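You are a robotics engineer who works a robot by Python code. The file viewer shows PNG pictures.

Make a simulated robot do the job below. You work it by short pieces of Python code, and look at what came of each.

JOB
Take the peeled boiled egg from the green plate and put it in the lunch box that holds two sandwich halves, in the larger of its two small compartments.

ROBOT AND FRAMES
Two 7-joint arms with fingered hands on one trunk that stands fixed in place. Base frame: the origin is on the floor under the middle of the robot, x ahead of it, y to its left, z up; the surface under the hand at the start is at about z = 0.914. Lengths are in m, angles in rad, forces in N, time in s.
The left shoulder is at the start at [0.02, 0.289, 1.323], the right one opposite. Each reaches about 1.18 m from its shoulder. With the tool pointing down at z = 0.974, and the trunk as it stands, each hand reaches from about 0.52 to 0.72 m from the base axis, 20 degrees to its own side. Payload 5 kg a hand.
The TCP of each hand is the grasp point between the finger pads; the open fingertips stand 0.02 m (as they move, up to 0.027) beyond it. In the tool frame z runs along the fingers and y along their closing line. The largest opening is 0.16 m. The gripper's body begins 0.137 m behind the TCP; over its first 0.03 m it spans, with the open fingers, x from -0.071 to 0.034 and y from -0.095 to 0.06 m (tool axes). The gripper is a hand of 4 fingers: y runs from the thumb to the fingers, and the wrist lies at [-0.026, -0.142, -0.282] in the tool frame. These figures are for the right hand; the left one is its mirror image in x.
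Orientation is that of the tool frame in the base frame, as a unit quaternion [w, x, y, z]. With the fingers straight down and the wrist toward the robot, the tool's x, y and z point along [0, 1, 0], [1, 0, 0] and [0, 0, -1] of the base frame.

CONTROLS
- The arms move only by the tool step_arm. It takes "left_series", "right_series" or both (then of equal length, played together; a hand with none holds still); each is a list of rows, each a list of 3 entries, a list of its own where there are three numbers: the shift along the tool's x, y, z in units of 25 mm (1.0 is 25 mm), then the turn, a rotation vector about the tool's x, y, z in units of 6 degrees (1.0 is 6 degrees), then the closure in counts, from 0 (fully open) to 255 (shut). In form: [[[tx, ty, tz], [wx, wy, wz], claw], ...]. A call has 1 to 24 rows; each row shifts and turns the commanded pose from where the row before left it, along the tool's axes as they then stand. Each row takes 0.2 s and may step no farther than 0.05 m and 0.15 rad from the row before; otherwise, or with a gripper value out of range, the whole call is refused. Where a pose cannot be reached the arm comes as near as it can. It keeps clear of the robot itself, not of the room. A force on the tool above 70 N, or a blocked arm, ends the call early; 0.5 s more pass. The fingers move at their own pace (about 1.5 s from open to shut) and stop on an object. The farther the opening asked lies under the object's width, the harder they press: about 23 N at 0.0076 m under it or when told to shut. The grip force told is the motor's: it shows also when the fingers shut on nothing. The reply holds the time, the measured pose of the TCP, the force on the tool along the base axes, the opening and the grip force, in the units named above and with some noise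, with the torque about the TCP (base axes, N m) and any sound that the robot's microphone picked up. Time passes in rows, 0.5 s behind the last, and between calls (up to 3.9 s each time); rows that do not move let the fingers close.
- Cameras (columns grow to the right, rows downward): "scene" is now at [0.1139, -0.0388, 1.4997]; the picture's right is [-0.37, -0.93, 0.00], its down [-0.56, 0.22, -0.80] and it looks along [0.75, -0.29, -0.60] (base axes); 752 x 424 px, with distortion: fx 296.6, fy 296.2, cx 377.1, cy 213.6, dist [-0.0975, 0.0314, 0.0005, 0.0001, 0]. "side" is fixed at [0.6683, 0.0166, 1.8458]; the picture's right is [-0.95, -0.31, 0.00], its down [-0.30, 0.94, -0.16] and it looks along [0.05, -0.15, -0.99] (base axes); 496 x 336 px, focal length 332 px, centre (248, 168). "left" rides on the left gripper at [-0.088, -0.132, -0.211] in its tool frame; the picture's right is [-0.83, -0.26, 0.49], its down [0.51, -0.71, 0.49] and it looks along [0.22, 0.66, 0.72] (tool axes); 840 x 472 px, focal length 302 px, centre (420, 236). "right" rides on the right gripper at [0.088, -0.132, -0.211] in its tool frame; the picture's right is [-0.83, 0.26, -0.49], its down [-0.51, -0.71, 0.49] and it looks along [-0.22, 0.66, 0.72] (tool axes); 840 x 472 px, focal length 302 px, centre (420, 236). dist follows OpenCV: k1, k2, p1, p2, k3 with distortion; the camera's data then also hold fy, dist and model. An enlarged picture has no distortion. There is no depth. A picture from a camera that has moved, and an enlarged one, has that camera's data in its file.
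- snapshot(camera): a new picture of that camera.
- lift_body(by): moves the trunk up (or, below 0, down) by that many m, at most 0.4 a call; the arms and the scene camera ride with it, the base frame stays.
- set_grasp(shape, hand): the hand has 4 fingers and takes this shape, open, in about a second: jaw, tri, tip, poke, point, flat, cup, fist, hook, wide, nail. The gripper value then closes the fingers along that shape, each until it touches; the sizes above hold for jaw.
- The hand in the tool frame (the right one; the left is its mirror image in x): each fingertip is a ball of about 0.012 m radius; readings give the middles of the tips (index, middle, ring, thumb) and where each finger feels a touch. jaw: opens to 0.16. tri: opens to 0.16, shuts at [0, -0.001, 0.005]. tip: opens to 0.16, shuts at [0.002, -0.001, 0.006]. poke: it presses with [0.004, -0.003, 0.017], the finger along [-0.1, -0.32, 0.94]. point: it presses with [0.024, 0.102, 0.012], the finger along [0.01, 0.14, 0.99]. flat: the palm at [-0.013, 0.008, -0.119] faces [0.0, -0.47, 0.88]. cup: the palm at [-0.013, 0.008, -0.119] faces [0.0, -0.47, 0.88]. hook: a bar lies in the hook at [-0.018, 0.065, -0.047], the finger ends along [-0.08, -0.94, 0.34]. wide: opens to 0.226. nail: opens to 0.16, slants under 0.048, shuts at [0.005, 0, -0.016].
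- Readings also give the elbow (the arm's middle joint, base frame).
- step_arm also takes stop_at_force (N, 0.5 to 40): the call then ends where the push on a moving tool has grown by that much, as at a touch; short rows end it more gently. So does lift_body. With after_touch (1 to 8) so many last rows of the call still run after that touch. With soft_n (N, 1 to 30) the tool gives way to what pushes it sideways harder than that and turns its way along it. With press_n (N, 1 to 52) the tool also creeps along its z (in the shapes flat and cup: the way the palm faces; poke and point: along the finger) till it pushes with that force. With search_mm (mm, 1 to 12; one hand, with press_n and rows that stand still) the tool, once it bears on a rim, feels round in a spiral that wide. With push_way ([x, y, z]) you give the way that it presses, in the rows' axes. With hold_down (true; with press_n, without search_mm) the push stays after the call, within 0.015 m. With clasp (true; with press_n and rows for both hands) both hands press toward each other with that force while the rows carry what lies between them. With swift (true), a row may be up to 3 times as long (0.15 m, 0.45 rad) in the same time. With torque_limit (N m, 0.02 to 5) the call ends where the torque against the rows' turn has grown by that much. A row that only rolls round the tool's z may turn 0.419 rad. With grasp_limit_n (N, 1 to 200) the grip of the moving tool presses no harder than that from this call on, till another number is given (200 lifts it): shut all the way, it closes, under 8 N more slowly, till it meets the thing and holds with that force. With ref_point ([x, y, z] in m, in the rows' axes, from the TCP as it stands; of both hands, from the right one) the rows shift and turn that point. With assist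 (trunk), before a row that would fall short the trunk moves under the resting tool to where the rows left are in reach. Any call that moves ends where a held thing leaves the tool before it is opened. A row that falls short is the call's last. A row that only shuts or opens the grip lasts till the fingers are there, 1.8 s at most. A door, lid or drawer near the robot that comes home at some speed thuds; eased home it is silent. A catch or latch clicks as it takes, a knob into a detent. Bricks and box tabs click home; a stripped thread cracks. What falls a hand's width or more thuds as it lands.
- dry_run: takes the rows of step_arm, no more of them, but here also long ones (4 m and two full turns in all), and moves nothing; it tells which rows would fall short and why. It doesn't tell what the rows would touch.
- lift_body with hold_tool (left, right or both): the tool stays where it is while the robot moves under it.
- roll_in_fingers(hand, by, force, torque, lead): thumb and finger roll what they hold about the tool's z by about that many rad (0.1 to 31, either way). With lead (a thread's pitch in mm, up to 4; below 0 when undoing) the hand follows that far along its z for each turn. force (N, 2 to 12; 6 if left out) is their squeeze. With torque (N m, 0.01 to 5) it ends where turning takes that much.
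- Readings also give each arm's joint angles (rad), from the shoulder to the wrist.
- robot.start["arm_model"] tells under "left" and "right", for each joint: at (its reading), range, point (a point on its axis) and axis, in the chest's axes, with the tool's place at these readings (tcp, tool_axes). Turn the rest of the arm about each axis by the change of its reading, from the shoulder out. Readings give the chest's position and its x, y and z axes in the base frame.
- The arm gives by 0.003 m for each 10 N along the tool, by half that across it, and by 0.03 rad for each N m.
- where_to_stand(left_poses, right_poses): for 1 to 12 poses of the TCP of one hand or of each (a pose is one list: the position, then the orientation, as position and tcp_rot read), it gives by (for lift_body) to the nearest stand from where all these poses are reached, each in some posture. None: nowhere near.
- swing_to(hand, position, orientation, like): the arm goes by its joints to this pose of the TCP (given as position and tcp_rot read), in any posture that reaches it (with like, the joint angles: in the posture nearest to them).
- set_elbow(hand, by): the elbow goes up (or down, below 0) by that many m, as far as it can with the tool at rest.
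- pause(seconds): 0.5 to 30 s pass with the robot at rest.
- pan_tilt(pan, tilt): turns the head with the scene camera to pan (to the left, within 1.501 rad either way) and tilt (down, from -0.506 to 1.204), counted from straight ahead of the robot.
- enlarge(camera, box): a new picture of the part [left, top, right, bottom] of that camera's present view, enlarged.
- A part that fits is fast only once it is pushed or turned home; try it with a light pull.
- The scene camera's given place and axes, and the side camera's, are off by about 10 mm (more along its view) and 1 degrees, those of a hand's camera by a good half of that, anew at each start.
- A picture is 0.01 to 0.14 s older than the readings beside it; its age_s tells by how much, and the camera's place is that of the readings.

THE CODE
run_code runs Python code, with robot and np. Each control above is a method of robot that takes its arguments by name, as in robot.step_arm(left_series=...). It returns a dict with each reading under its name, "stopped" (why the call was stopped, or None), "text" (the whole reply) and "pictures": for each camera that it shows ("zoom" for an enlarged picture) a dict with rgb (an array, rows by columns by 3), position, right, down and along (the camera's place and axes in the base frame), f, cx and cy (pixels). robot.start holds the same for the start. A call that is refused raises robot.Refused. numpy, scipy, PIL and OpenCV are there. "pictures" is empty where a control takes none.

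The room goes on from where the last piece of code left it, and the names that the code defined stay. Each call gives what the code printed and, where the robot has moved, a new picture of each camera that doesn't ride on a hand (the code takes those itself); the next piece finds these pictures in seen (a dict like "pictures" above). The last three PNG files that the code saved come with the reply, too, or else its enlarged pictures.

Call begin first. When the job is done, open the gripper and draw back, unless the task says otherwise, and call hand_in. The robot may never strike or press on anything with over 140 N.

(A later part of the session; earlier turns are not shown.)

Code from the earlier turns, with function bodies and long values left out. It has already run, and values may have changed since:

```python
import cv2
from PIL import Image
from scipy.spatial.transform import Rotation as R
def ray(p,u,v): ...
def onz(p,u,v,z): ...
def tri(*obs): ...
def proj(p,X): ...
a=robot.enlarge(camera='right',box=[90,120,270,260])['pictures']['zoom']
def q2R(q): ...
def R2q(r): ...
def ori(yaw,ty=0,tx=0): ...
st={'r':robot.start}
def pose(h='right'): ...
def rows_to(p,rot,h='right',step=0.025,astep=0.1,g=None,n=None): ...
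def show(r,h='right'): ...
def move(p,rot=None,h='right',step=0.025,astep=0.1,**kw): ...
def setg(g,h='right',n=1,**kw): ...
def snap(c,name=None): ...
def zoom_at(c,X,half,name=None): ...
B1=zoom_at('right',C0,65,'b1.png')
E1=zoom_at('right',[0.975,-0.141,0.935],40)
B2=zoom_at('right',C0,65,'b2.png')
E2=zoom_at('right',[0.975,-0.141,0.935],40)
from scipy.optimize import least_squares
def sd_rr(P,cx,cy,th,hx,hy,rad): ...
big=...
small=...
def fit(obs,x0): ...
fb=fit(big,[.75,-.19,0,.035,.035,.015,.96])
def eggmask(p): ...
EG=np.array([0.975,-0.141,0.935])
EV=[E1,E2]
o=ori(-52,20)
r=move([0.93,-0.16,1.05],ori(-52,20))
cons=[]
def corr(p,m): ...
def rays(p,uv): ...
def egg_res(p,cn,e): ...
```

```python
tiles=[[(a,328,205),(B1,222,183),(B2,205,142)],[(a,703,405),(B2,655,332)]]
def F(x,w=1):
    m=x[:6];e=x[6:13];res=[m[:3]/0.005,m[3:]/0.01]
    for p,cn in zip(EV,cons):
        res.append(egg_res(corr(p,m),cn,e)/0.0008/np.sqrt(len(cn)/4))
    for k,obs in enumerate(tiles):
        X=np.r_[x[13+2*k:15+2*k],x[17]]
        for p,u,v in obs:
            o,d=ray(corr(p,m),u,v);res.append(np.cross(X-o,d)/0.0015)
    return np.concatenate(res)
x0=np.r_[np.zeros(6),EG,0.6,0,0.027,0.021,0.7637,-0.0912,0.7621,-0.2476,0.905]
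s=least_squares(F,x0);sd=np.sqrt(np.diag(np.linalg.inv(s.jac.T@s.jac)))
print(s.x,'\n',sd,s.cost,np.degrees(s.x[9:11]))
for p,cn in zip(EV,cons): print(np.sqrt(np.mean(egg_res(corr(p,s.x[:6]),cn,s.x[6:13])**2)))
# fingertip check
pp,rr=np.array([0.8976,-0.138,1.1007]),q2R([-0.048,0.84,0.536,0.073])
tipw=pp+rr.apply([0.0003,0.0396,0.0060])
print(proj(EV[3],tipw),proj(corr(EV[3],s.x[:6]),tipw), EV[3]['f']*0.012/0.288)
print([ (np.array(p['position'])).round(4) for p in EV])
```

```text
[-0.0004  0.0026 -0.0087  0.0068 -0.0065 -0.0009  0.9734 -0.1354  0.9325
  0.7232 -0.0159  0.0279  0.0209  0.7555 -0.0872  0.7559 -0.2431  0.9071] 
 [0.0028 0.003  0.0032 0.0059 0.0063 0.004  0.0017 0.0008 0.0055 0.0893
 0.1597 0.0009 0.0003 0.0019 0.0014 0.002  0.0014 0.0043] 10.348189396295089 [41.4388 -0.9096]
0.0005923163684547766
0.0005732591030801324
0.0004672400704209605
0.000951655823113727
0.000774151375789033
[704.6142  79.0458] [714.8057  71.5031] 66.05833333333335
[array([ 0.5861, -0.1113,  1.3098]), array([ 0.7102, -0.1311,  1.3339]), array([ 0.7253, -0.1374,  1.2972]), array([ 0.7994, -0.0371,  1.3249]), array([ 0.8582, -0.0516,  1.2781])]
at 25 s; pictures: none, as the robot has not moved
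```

```python
tp=[]
for i in range(4):
    r=robot.pause(seconds=0.5);st['r']=r;tp.append(r['right_fingertips'])
print(np.mean(tp,0),np.std(tp,0));show(r)
tpm=np.mean(tp,0)
pp,rr=pose()
FZ=zoom_at('right',pp+rr.apply([0,0.0,0.0]),70)
im=FZ['rgb'].copy()
for m,col in [(np.zeros(6),(255,0,0)),(s.x[:6],(255,255,0))]:
    q=corr(FZ,m)
    for k in (0,3):
        X=pp+rr.apply(tpm[k]);u,v=proj(q,X);cv2.circle(im,(int(u),int(v)),int(q['f']*0.012/((X-q['position'])@q['along'])),col,1)
Image.fromarray(im).save('fz.png')
z=robot.enlarge(camera='scene',box=[260,90,370,200])['pictures']['zoom'];Image.fromarray(z['rgb']).save('sz.png')
Image.fromarray(snap('left')['rgb']).save('l.png')
```

```text
[[ 0.0007  0.0396  0.0069]
 [-0.0158 -0.0065 -0.0742]
 [-0.0445 -0.011  -0.0865]
 [-0.0001 -0.0412  0.0049]] [[0. 0. 0.]
 [0. 0. 0.]
 [0. 0. 0.]
 [0. 0. 0.]]
t 27.0 stop None pos [0.9304, -0.1607, 1.0511] q [-0.057, 0.931, 0.319, 0.166] F [0.7, -0.2, 0.0] gap 0.0538 ff 0.0
at 27 s; pictures: scene, side, fz.png, sz.png, l.png
```

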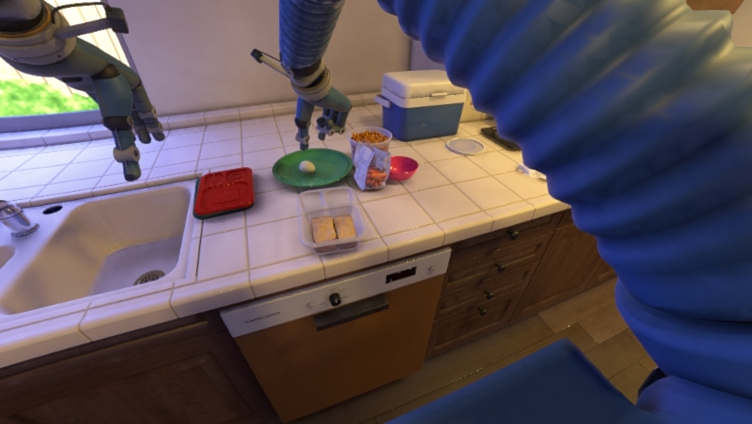

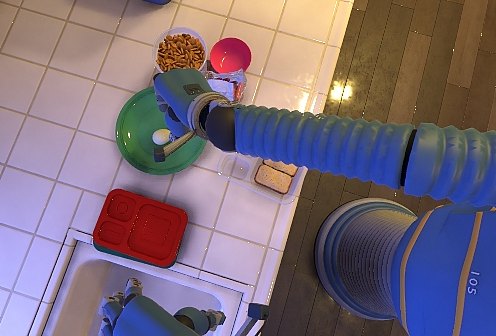

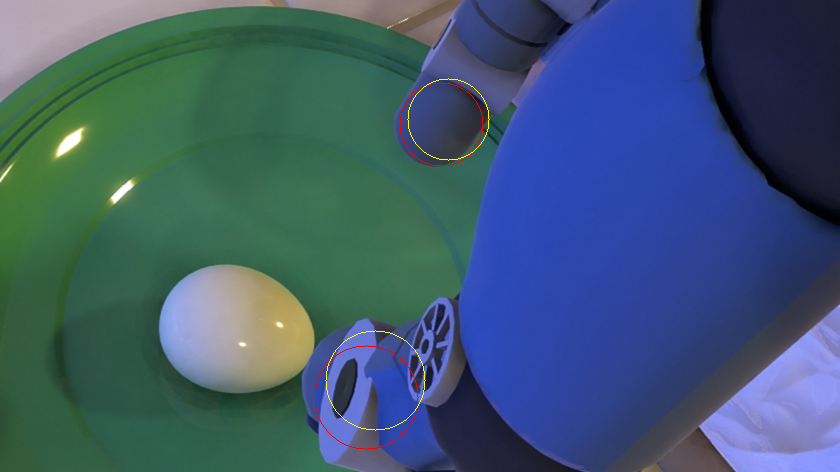

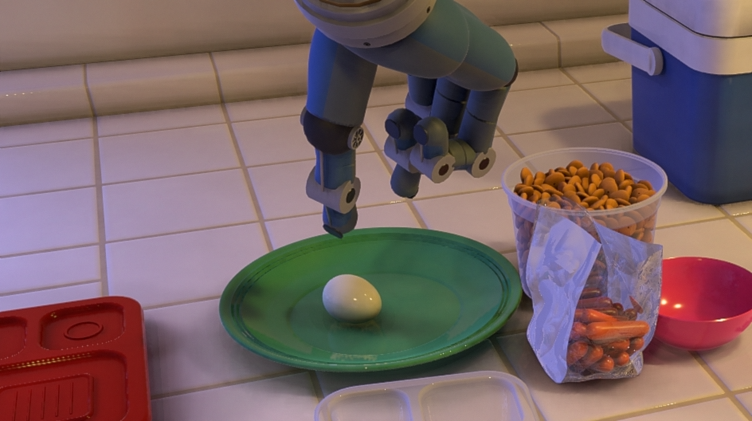

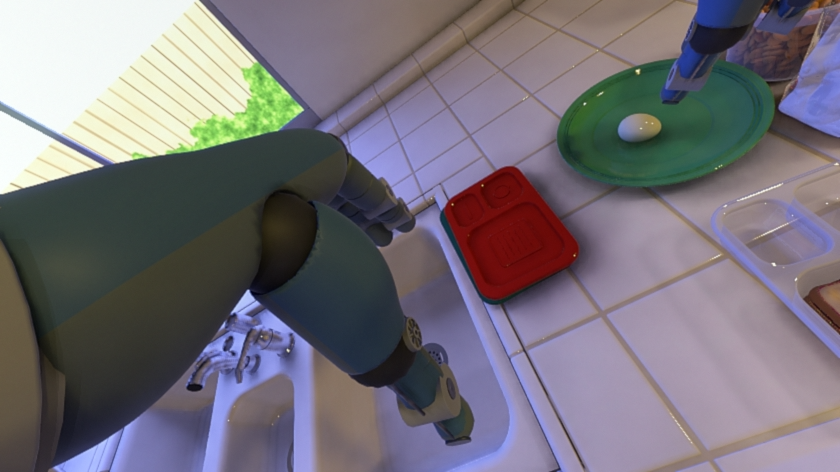

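```python
tipX=pp+rr.apply(tpm[0])
def F2(x):
    o,d=ray(corr(FZ,x[:6]),437,123)
    return np.r_[F(x),np.cross(tipX-o,d)/0.0007]
s2=least_squares(F2,s.x);print(s2.x,s2.cost,np.degrees(s2.x[9:11]))
M=s2.x[:6]
fb=fit([(corr(p,M),q) for p,q in big],fb)
r=move([0.93,-0.16,1.10],ori(-52,20))
r=move([0.74,0.20,1.09],ori(-45),h='left')
r=move([0.76,-0.16,1.10],ori(35,0,0))
r=setg(188)
r=move([0.742,-0.178,1.02],ori(35,0,0))
print(r['right_fingertips'],r['right_joint angles'])
pp,rr=pose()
zl=zoom_at('left',pp,70,'zl.png')
zr=zoom_at('right',pp+[0,0,-0.03],90,'zr.png')
z=robot.enlarge(camera='scene',box=[270,120,400,250])['pictures']['zoom'];Image.fromarray(z['rgb']).save('sz.png')
```

```text
[ 0.0032  0.0012 -0.0113  0.0073 -0.0089  0.0017  0.9715 -0.1358  0.9389
  0.7197 -0.0144  0.0278  0.0208  0.7556 -0.0874  0.7559 -0.2432  0.9119] 11.909881960080597 [41.2376 -0.8269]
[ 0.7363 -0.1779 -0.1439  0.0361  0.0345  0.0198  0.9611] -8.2456181833169 rms 0.0010213172249213184
t 28.0 stop None pos [0.9292, -0.161, 1.0988] q [-0.054, 0.932, 0.321, 0.161] F [1.0, 0.1, -1.1] gap 0.0538 ff 0.1
t 30.8 stop None pos [0.7375, 0.2005, 1.0909] q [0.0, 0.923, 0.384, 0.001] F [-0.6, 0.1, -0.6] gap 0.1596 ff 0.1
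t 35.0 stop None pos [0.761, -0.1611, 1.1014] q [0.001, 0.462, 0.887, 0.001] F [-0.2, 0.4, 0.2] gap 0.0538 ff 0.1
t 36.2 stop None pos [0.7618, -0.1601, 1.0992] q [0.0, 0.463, 0.887, 0.001] F [1.4, -0.2, -0.3] gap 0.0429 ff 0.0
t 37.8 stop None pos [0.7409, -0.1794, 1.0222] q [-0.002, 0.463, 0.887, -0.003] F [-0.8, 0.4, 0.3] gap 0.0426 ff 0.1
[[0.0022, 0.0332, 0.0059], [-0.0158, -0.0065, -0.0742], [-0.0459, -0.0114, -0.0854], [-0.0003, -0.0353, 0.005]] [2.388, 0.483, 0.543, 1.712, -0.894, -0.403, 0.075]
at 38 s; pictures: scene, side, zl.png, zr.png, sz.png
```

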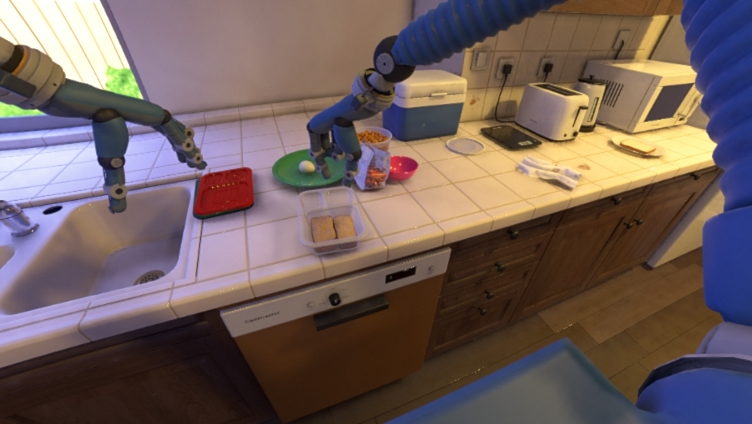

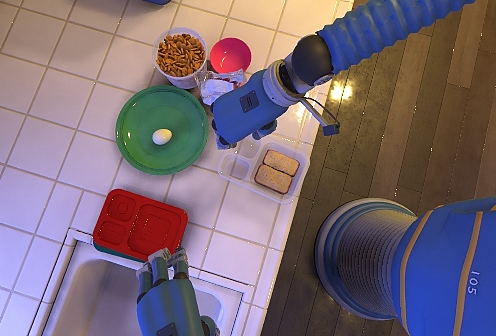

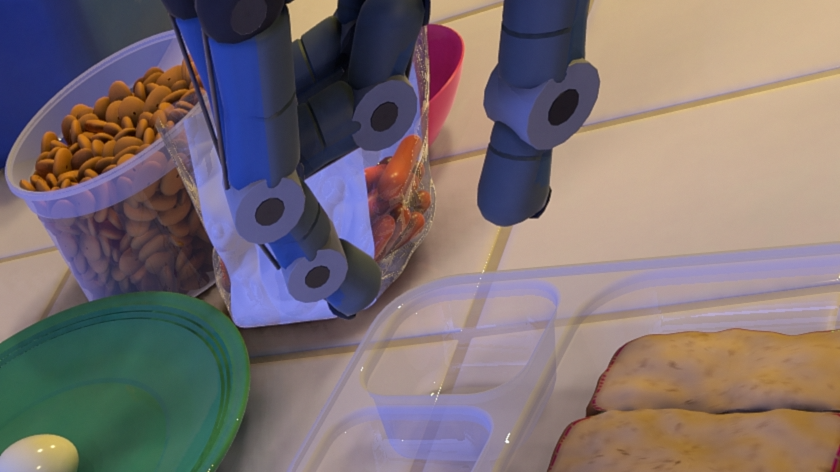

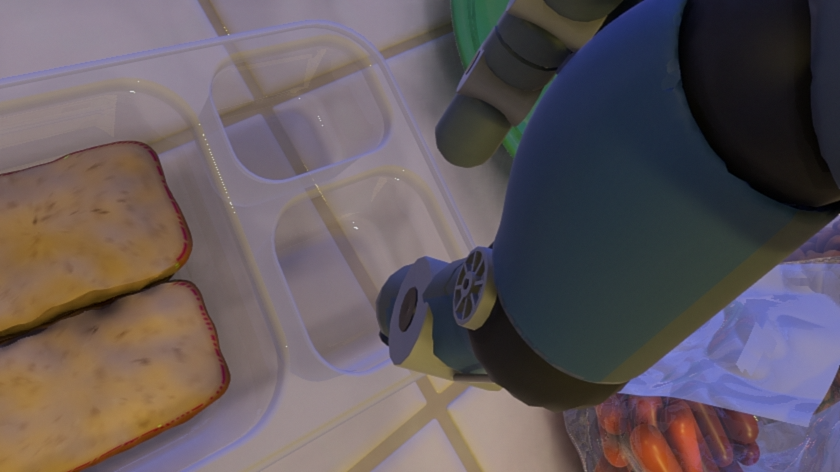

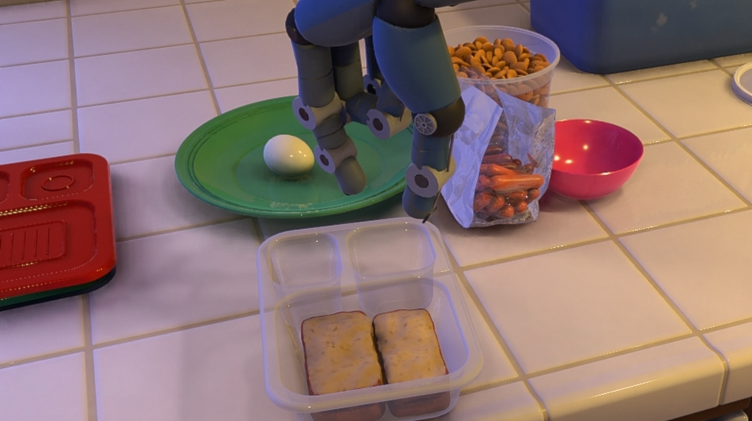

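```python
EO=np.array([0.001,-0.001,0.0055])
OP=ori(37,0,-20)
dg=np.array([np.cos(np.radians(37)),np.sin(np.radians(37)),0])
PC=np.array([fb[0],fb[1],0.964])+0.007*dg
PT=PC-OP.apply(EO);print(PT)
r=move(PT+[0,0,0.055],OP)
r=move(PT+[0,0,0.014],OP,step=0.008,stop_at_force=2.5)
pp,rr=pose()
print([ (pp+rr.apply(t)).round(4) for t in r['right_fingertips']])
zl=zoom_at('left',pp,55,'zl.png')
zr=zoom_at('right',pp+[0,0,-0.01],80,'zr.png')
z=robot.enlarge(camera='scene',box=[290,150,390,230])['pictures']['zoom'];Image.fromarray(z['rgb']).save('sz.png')
```

```text
[ 0.7418 -0.1751  0.9695]
t 39.2 stop None pos [0.7421, -0.1753, 1.0252] q [0.079, 0.437, 0.882, 0.158] F [-0.7, -0.5, -0.7] gap 0.0426 ff 0.1
t 41.3 stop None pos [0.7422, -0.1745, 0.9818] q [0.076, 0.44, 0.881, 0.156] F [0.3, -1.0, -0.3] gap 0.0426 ff 0.0
[array([ 0.7674, -0.1528,  0.9876]), array([ 0.7267, -0.2062,  1.0493]), array([ 0.7381, -0.2354,  1.058 ]), array([ 0.7172, -0.1936,  0.965 ])]
at 41 s; pictures: scene, side, zl.png, zr.png, sz.png
```

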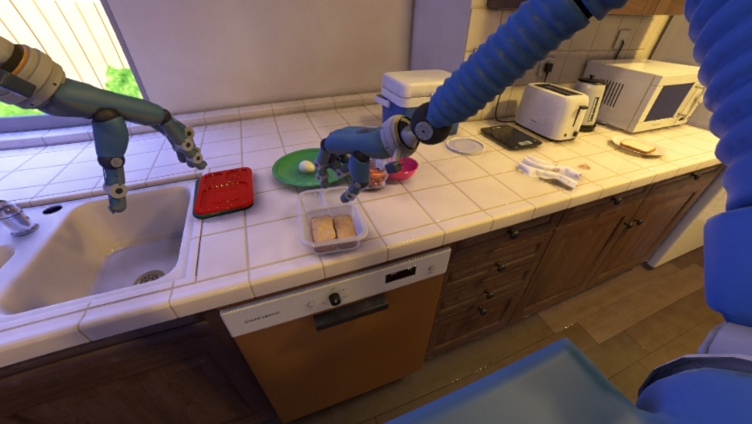

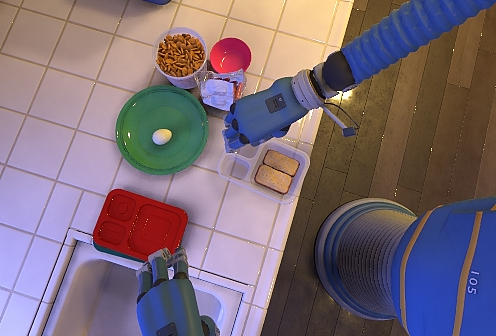

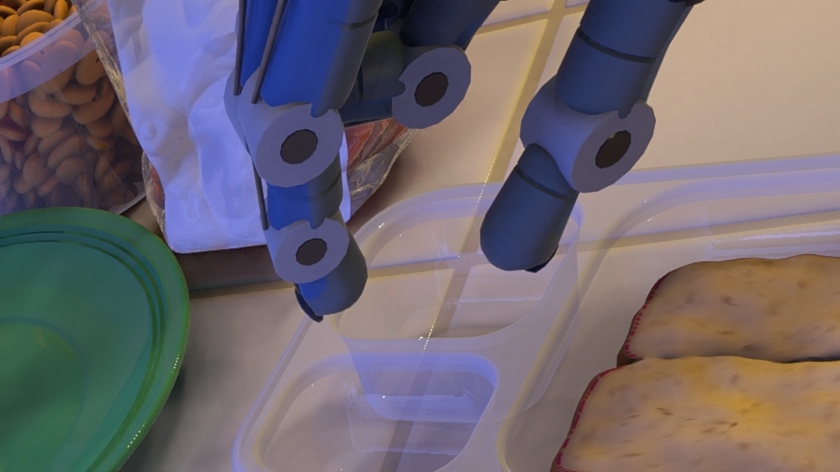

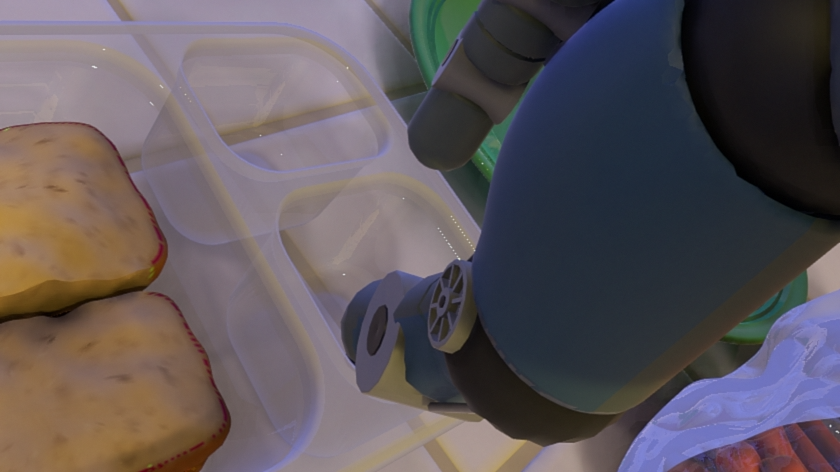

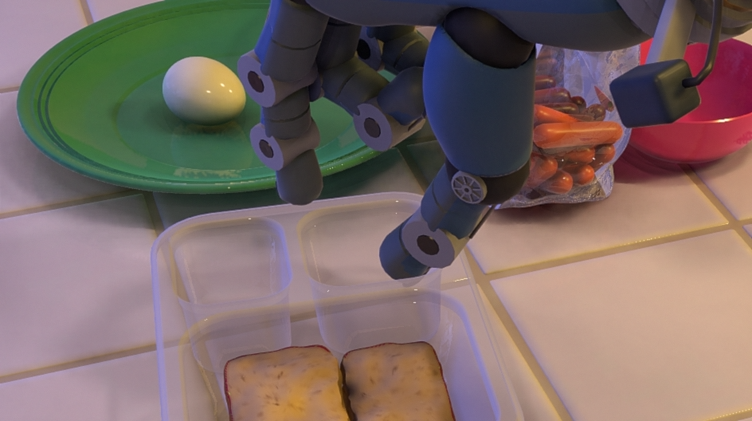

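```python
def rr_pts(f,z=None,shrink=0):
    cx,cy,th,hx,hy,rad=f[:6];hx-=shrink;hy-=shrink;P=[]
    for k,(sx,sy) in enumerate([(1,1),(-1,1),(-1,-1),(1,-1)]):
        for t in np.linspace(k*np.pi/2,(k+1)*np.pi/2,8):
            x=sx*(hx-rad)+rad*np.cos(t);y=sy*(hy-rad)+rad*np.sin(t)
            P.append([cx+x*np.cos(th)-y*np.sin(th),cy+x*np.sin(th)+y*np.cos(th),f[6] if z is None else z])
    return np.array(P)
def overlay(p,name,m=np.zeros(6),balls=(),rim=True):
    q=corr(p,m);im=p['rgb'].copy()
    if rim:
        cv2.polylines(im,[np.array([proj(q,X) for X in rr_pts(fb)]).astype(np.int32)],True,(255,0,0),1)
    for X,rad in balls:
        u,v=proj(q,X);cv2.circle(im,(int(u),int(v)),int(q['f']*rad/((X-q['position'])@q['along'])),(255,255,0),1)
    Image.fromarray(im).save(name)
def tipballs():
    pp,rr=pose();return [(pp+rr.apply(st['r']['right_fingertips'][k]),0.012) for k in (0,3)]
overlay(zl,'zl.png',balls=tipballs());overlay(zr,'zr.png',M,tipballs());overlay(z,'sz.png',balls=tipballs())
```

```text
at 41 s; pictures: zl.png, zr.png, sz.png
```

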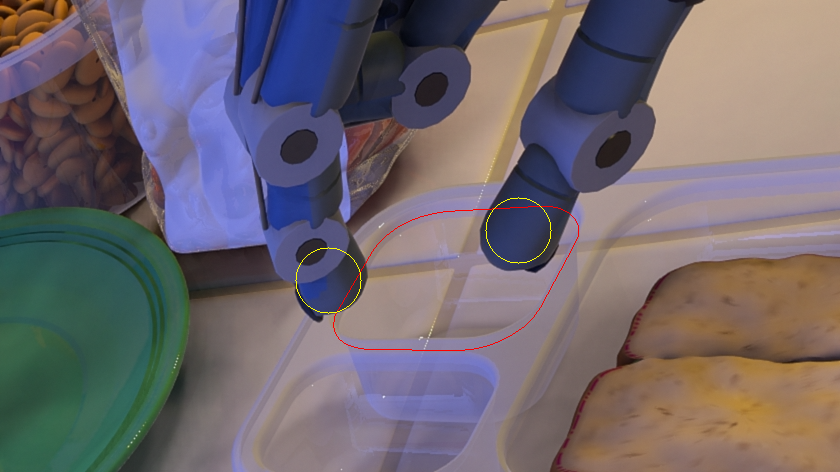

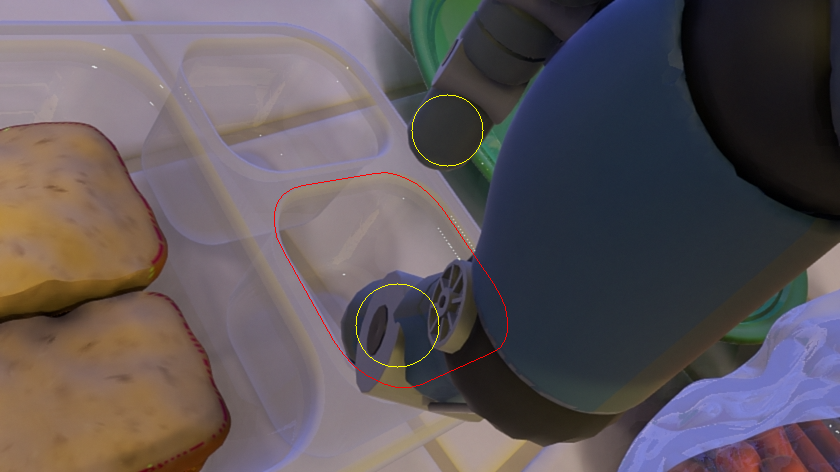

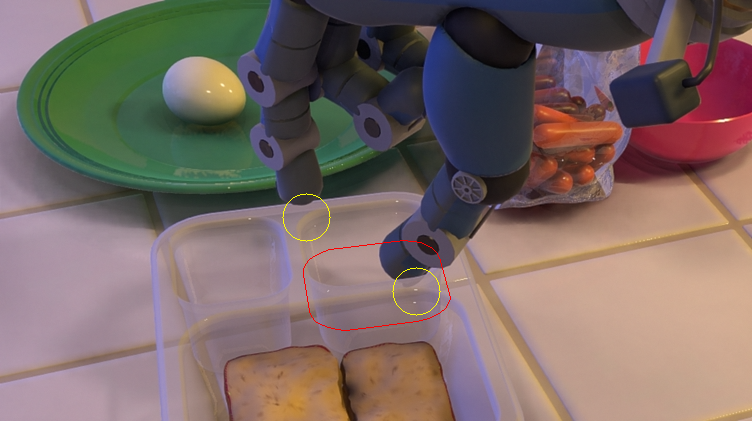

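```python
r=move(PT+[0.001,-0.001,-0.002],OP,step=0.0015,stop_at_force=1.8)
print(r['text'])
pp,rr=pose()
zl=zoom_at('left',pp,55)
zr=zoom_at('right',pp+[0,0,-0.01],80)
overlay(zl,'zl.png',balls=tipballs());overlay(zr,'zr.png',M,tipballs())
z=robot.enlarge(camera='scene',box=[290,150,390,230])['pictures']['zoom'];Image.fromarray(z['rgb']).save('sz.png')
```

```text
t 42.6 stop stopped in row 4 (right hand): the force on the tool changed by as much as was asked; the commanded pose now lies on the row's line, as far along as the tool got pos [0.7429, -0.1725, 0.9792] q [0.076, 0.44, 0.881, 0.156] F [0.8, 0.1, 0.7] gap 0.0436 ff 0.1
time: 42.6
left_position: [0.738, 0.2004, 1.0912]
left_tcp_rot: [0.0, 0.923, 0.384, 0.001]
left_contact_force: [0.4, 0.5, -1.0]
left_moment: [0.01, 0.0, -0.01]
left_finger_gap: 0.1596
left_finger_force: 0.0
left_shape: jaw
left_fingertips: [[-0.0112, 0.0908, 0.0049], [0.0182, 0.0917, 0.0055], [0.0483, 0.0935, -0.0006], [-0.001, -0.0924, 0.0032]]
left_joint angles: [2.52, 0.401, 0.374, 1.614, -0.154, -0.52, -0.709]
left_elbow: [0.2903, 0.4499, 1.5417]
right_position: [0.7429, -0.1725, 0.9792]
right_tcp_rot: [0.076, 0.44, 0.881, 0.156]
right_contact_force: [0.8, 0.1, 0.7]
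right_moment: [0.04, 0.0, -0.02]
right_finger_gap: 0.0436
right_finger_force: 0.1
right_shape: tip
right_fingertips: [[0.0022, 0.0332, 0.0059], [-0.0158, -0.0065, -0.0742], [-0.0459, -0.0114, -0.0854], [-0.0003, -0.0353, 0.005]]
right_joint angles: [2.412, 0.438, 0.253, 1.932, -0.942, 0.307, 0.08]
right_elbow: [0.3145, -0.4715, 1.5033]
right joints allow a turn about the tool's z of: [1.222, 0.0]
trunk travel left (down, up): [-0.224, 0.466]
chest position: [0.0102, 0.0003, 1.2221]
chest axes: [[1.0, 0.0, -0.0079], [0.0, 1.0, 0.0001], [0.0079, -0.0001, 1.0]]
head pan, tilt: [-0.375, 0.632]
stopped in row 4 (right hand): the force on the tool changed by as much as was asked; the commanded pose now lies on the row's line, as far along as the tool got
at 43 s; pictures: scene, side, zl.png, zr.png, sz.png
```

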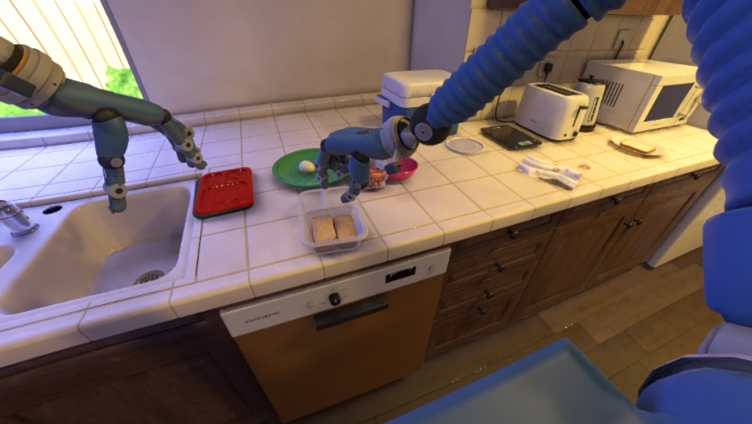

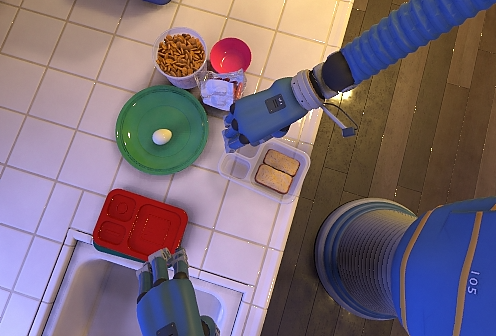

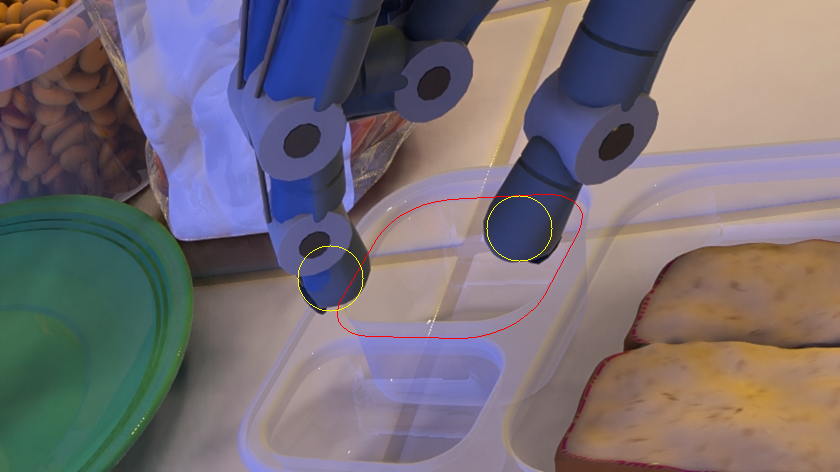

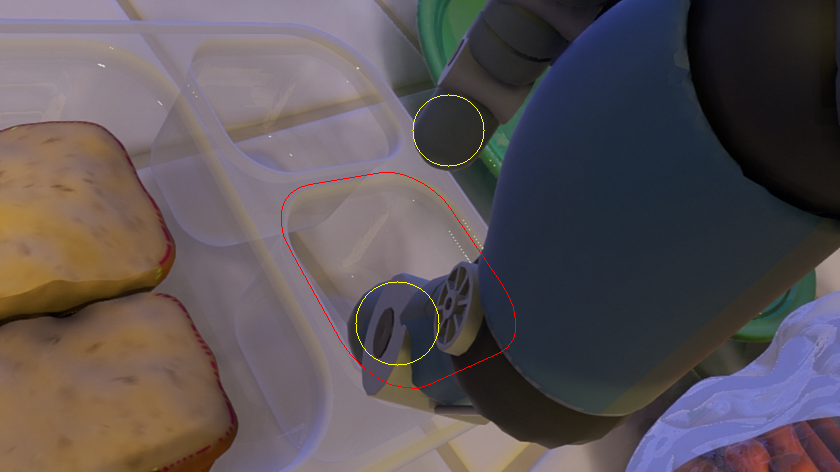

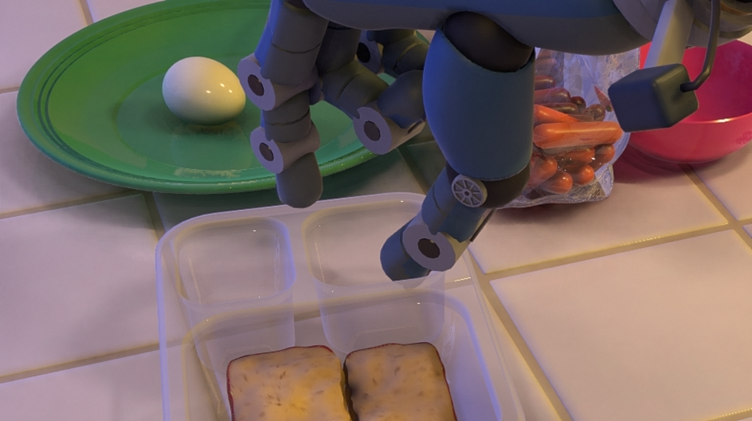

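```python
pp,rr=pose()
r=move(pp+[0.002,0.002,0.03],OP,step=0.01)
r=move([0.78,-0.20,1.09],ori(10))
robot.pause(seconds=0.5)
B3=zoom_at('right',[0.738,-0.178,0.96],50);overlay(B3,'b3.png',M)
r=move([0.90,-0.15,1.09],ori(-30,12))
r=setg(150)
OG=ori(-50,20)
EC=np.array([0.9718,-0.136,0.939])
GT=EC-OG.apply(EO);print(GT)
r=move(GT+[0,0,0.05],OG)
r=robot.pause(seconds=0.5);st['r']=r;show(r);print(r['right_joint angles'],r['right_fingertips'])
zl=zoom_at('left',EC+[0,0,0.02],45);zr=zoom_at('right',EC+[0,0,0.02],70)
overlay(zl,'zl.png',balls=tipballs()+[(EC,0.021)],rim=False);overlay(zr,'zr.png',M,tipballs()+[(EC,0.021)],rim=False)
```

```text
t 43.8 stop None pos [0.7432, -0.1712, 1.0105] q [0.077, 0.44, 0.882, 0.15] F [1.0, -0.2, 0.1] gap 0.0436 ff 0.0
t 46.3 stop None pos [0.7799, -0.2003, 1.0883] q [0.001, 0.644, 0.765, 0.001] F [-0.1, -0.4, -0.6] gap 0.0436 ff 0.1
t 49.6 stop None pos [0.8997, -0.1516, 1.09] q [-0.052, 0.861, 0.497, 0.092] F [0.3, -0.4, -0.1] gap 0.0436 ff 0.2
t 50.9 stop None pos [0.8998, -0.1514, 1.09] q [-0.053, 0.861, 0.497, 0.092] F [-0.1, -1.0, -1.1] gap 0.0632 ff 0.1
[ 0.9703 -0.1386  0.9438]
t 52.5 stop None pos [0.9703, -0.1379, 0.9969] q [-0.059, 0.924, 0.34, 0.162] F [0.1, 0.2, 0.9] gap 0.0632 ff 0.1
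t 53.0 stop None pos [0.9707, -0.1387, 0.9964] q [-0.059, 0.924, 0.341, 0.163] F [0.7, -0.3, -0.7] gap 0.0632 ff 0.1
[2.142, -0.33, -0.11, 1.063, -0.394, -0.532, 1.571] [[0.0, 0.0449, 0.0064], [-0.0158, -0.0065, -0.0742], [-0.0459, -0.0114, -0.0854], [0.0001, -0.0462, 0.0052]]
at 53 s; pictures: scene, side, b3.png, zl.png, zr.png
```

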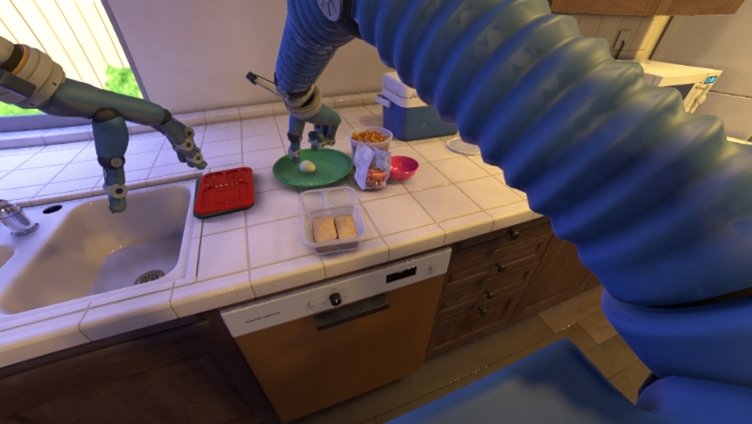

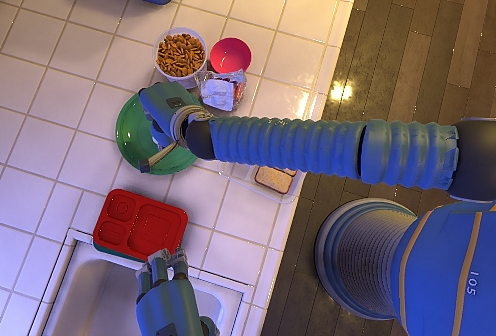

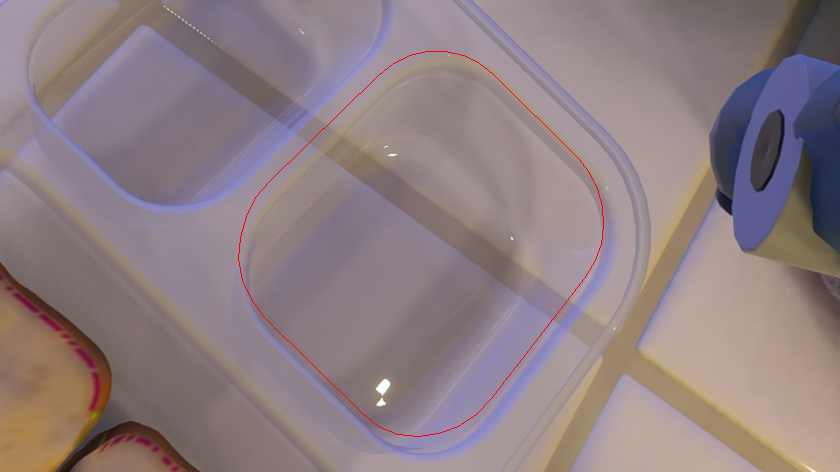

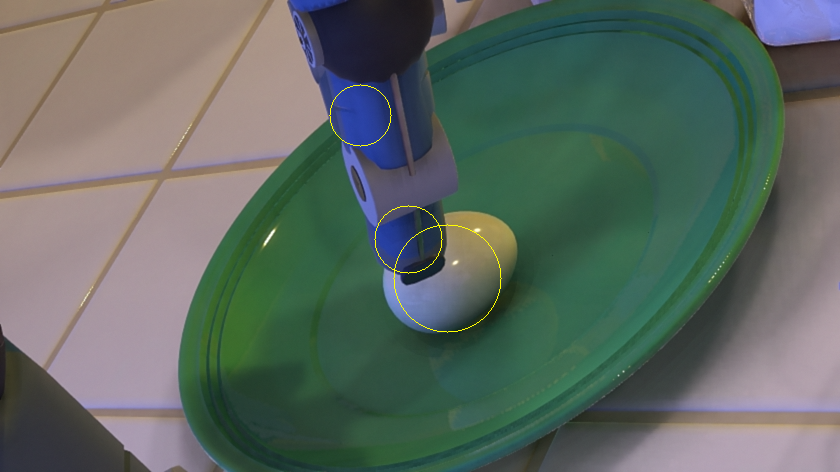

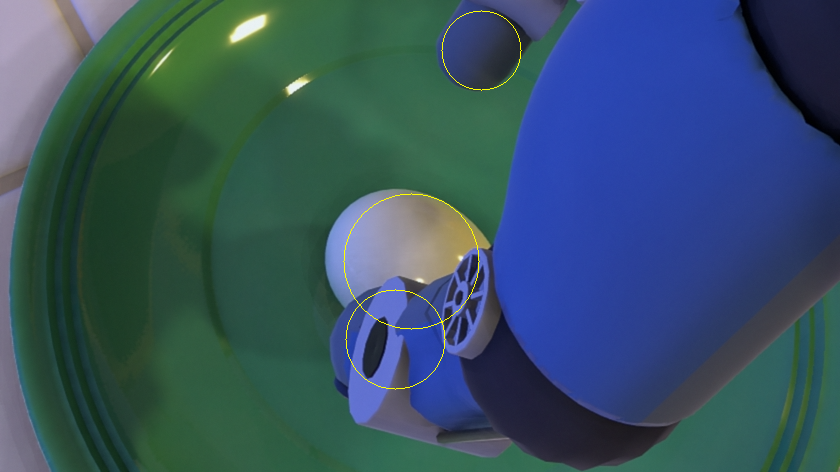

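```python
EC=np.array([0.9718,-0.136,0.939])+0.0018*np.array([0.75,0.66,0])
GT=EC-OG.apply([0,-0.0006,0.0057])
r=move(GT+[0,0,0.002],OG,step=0.005,stop_at_force=2.5)
r=robot.pause(seconds=0.5);st['r']=r;show(r);print(GT,[b[0] for b in tipballs()])
zl=zoom_at('left',EC+[0,0,0.01],40);zr=zoom_at('right',EC+[0,0,0.0],70)
overlay(zl,'zl.png',balls=tipballs()+[(EC,0.021)],rim=False);overlay(zr,'zr.png',M,tipballs()+[(EC,0.021)],rim=False)
z=robot.enlarge(camera='scene',box=[270,130,350,190])['pictures']['zoom'];Image.fromarray(z['rgb']).save('sz.png')
```

```text
t 55.6 stop None pos [0.9739, -0.1328, 0.9443] q [-0.061, 0.927, 0.333, 0.164] F [0.4, 0.4, -0.7] gap 0.0632 ff 0.0
t 56.1 stop None pos [0.974, -0.133, 0.9447] q [-0.059, 0.927, 0.333, 0.163] F [-0.8, 0.2, -0.1] gap 0.0632 ff 0.0
[ 0.972  -0.1365  0.9444] [array([ 1.0043, -0.1662,  0.9386]), array([ 0.946 , -0.0962,  0.9399])]
at 56 s; pictures: scene, side, zl.png, zr.png, sz.png
```

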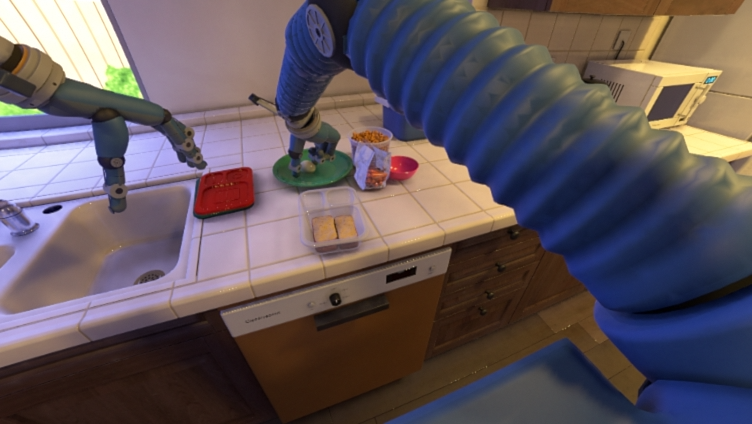

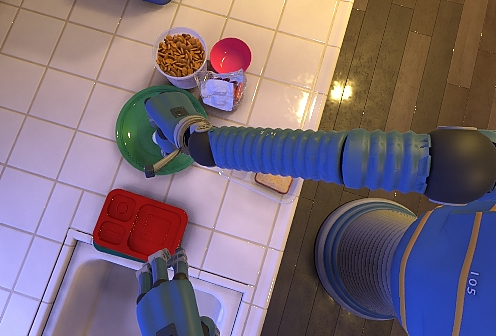

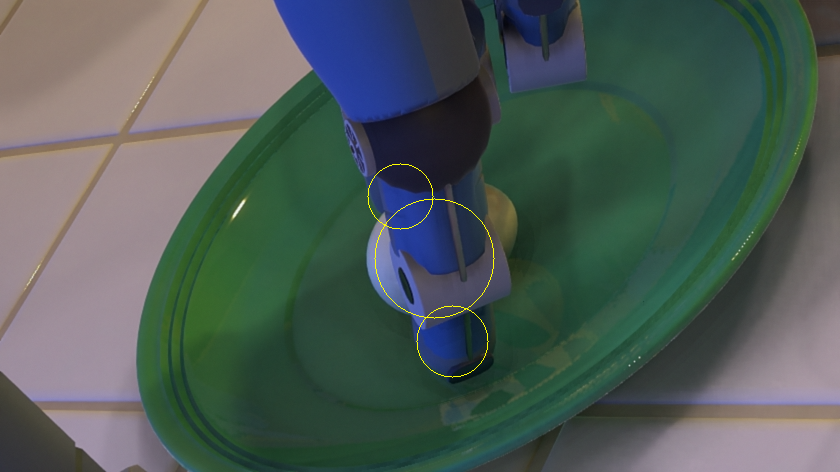

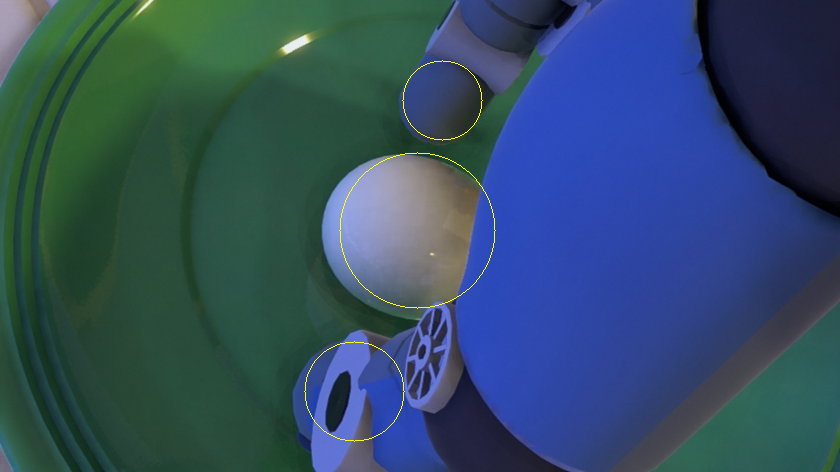

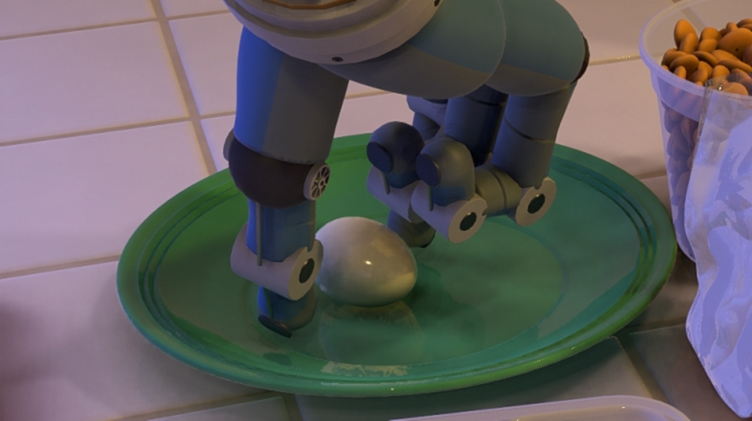

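```python
GT=np.array([0.9712,-0.1370,0.9440])
r=move(GT,OG,step=0.002,stop_at_force=2.5)
r=robot.pause(seconds=0.5);st['r']=r;show(r);print(GT,[b[0] for b in tipballs()])
EC=np.array([0.9718,-0.136,0.939])
zl=zoom_at('left',EC+[0,0,0.01],40);zr=zoom_at('right',EC+[0,0,0.0],70)
overlay(zl,'zl.png',balls=tipballs()+[(EC,0.021)],rim=False);overlay(zr,'zr.png',M,tipballs()+[(EC,0.021)],rim=False)
z=robot.enlarge(camera='scene',box=[270,130,350,190])['pictures']['zoom'];Image.fromarray(z['rgb']).save('sz.png')
```

```text
t 57.2 stop None pos [0.97, -0.1377, 0.9447] q [-0.061, 0.925, 0.336, 0.164] F [-0.1, 0.8, -0.1] gap 0.0632 ff 0.1
t 57.7 stop None pos [0.9699, -0.1375, 0.9443] q [-0.06, 0.925, 0.337, 0.161] F [0.8, 0.5, 0.4] gap 0.0632 ff 0.1
[ 0.9712 -0.137   0.944 ] [array([ 1.0004, -0.1705,  0.9382]), array([ 0.9416, -0.1009,  0.9396])]
at 58 s; pictures: scene, side, zl.png, zr.png, sz.png
```

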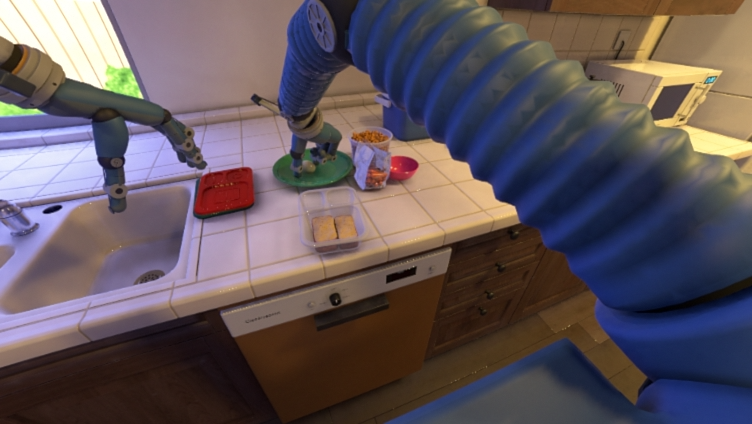

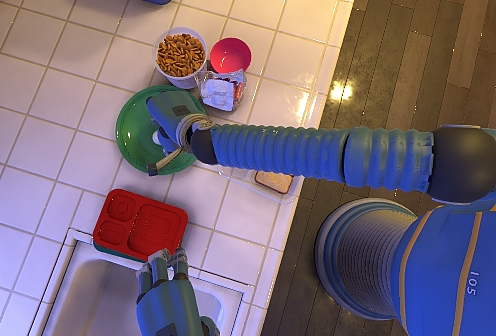

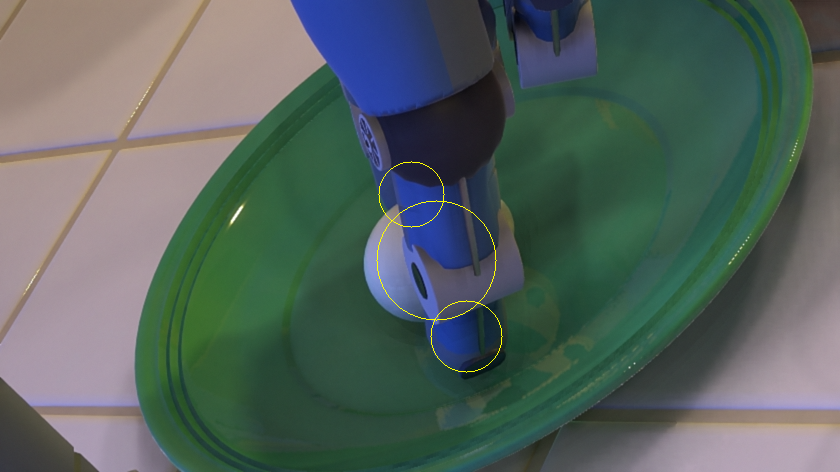

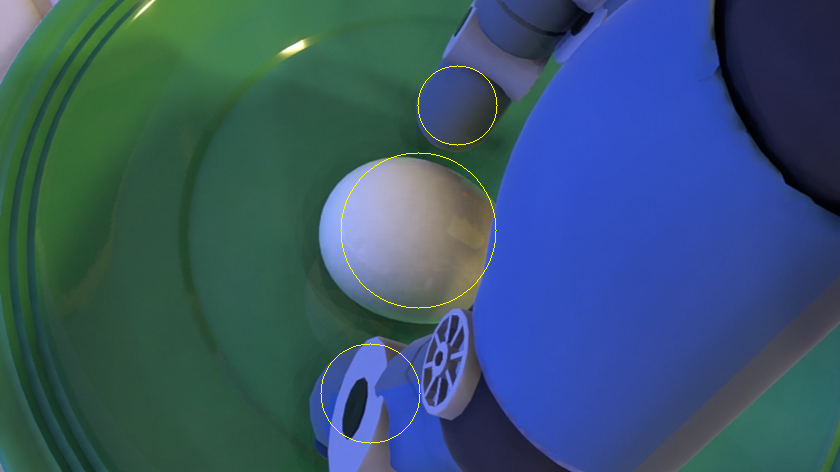

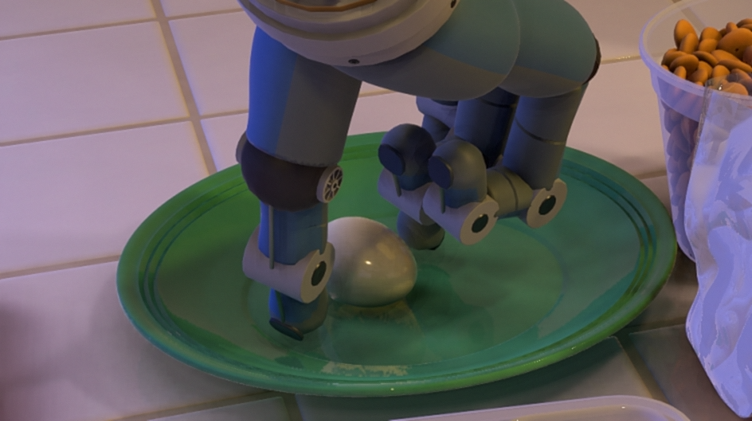

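```python
r=setg(255,n=6,grasp_limit_n=3.5)
print({k:v for k,v in r.items() if k.startswith('right') and ('touch' in k or 'tips' in k or 'mean' in k)})
if r['right_finger_force']<2:
    r=setg(255,n=6)
zr0=zoom_at('right',EC,70,'zr0.png')
pp,rr=pose()
if 0.035<r['right_finger_gap']<0.047:
    r=move(pp+[0,0,0.012],rr,step=0.004)
    print(r['text'])
zr=zoom_at('right',EC+[0,0,0.012],70,'zr.png')
z=robot.enlarge(camera='scene',box=[270,130,350,190])['pictures']['zoom'];Image.fromarray(z['rgb']).save('sz.png')
```

```text
t 60.1 stop None pos [0.9699, -0.1377, 0.9446] q [-0.06, 0.925, 0.337, 0.161] F [-0.3, -0.4, 1.5] gap 0.0227 ff 4.1
{'right_mean force': [-0.02, -0.12, 0.39], 'right_fingertips': [[0.0031, 0.0249, 0.0067], [-0.0165, -0.0045, -0.084], [-0.0447, -0.0093, -0.096], [-0.0008, -0.0258, 0.0046]]}
at 60 s; pictures: scene, side, zr0.png, zr.png, sz.png
```

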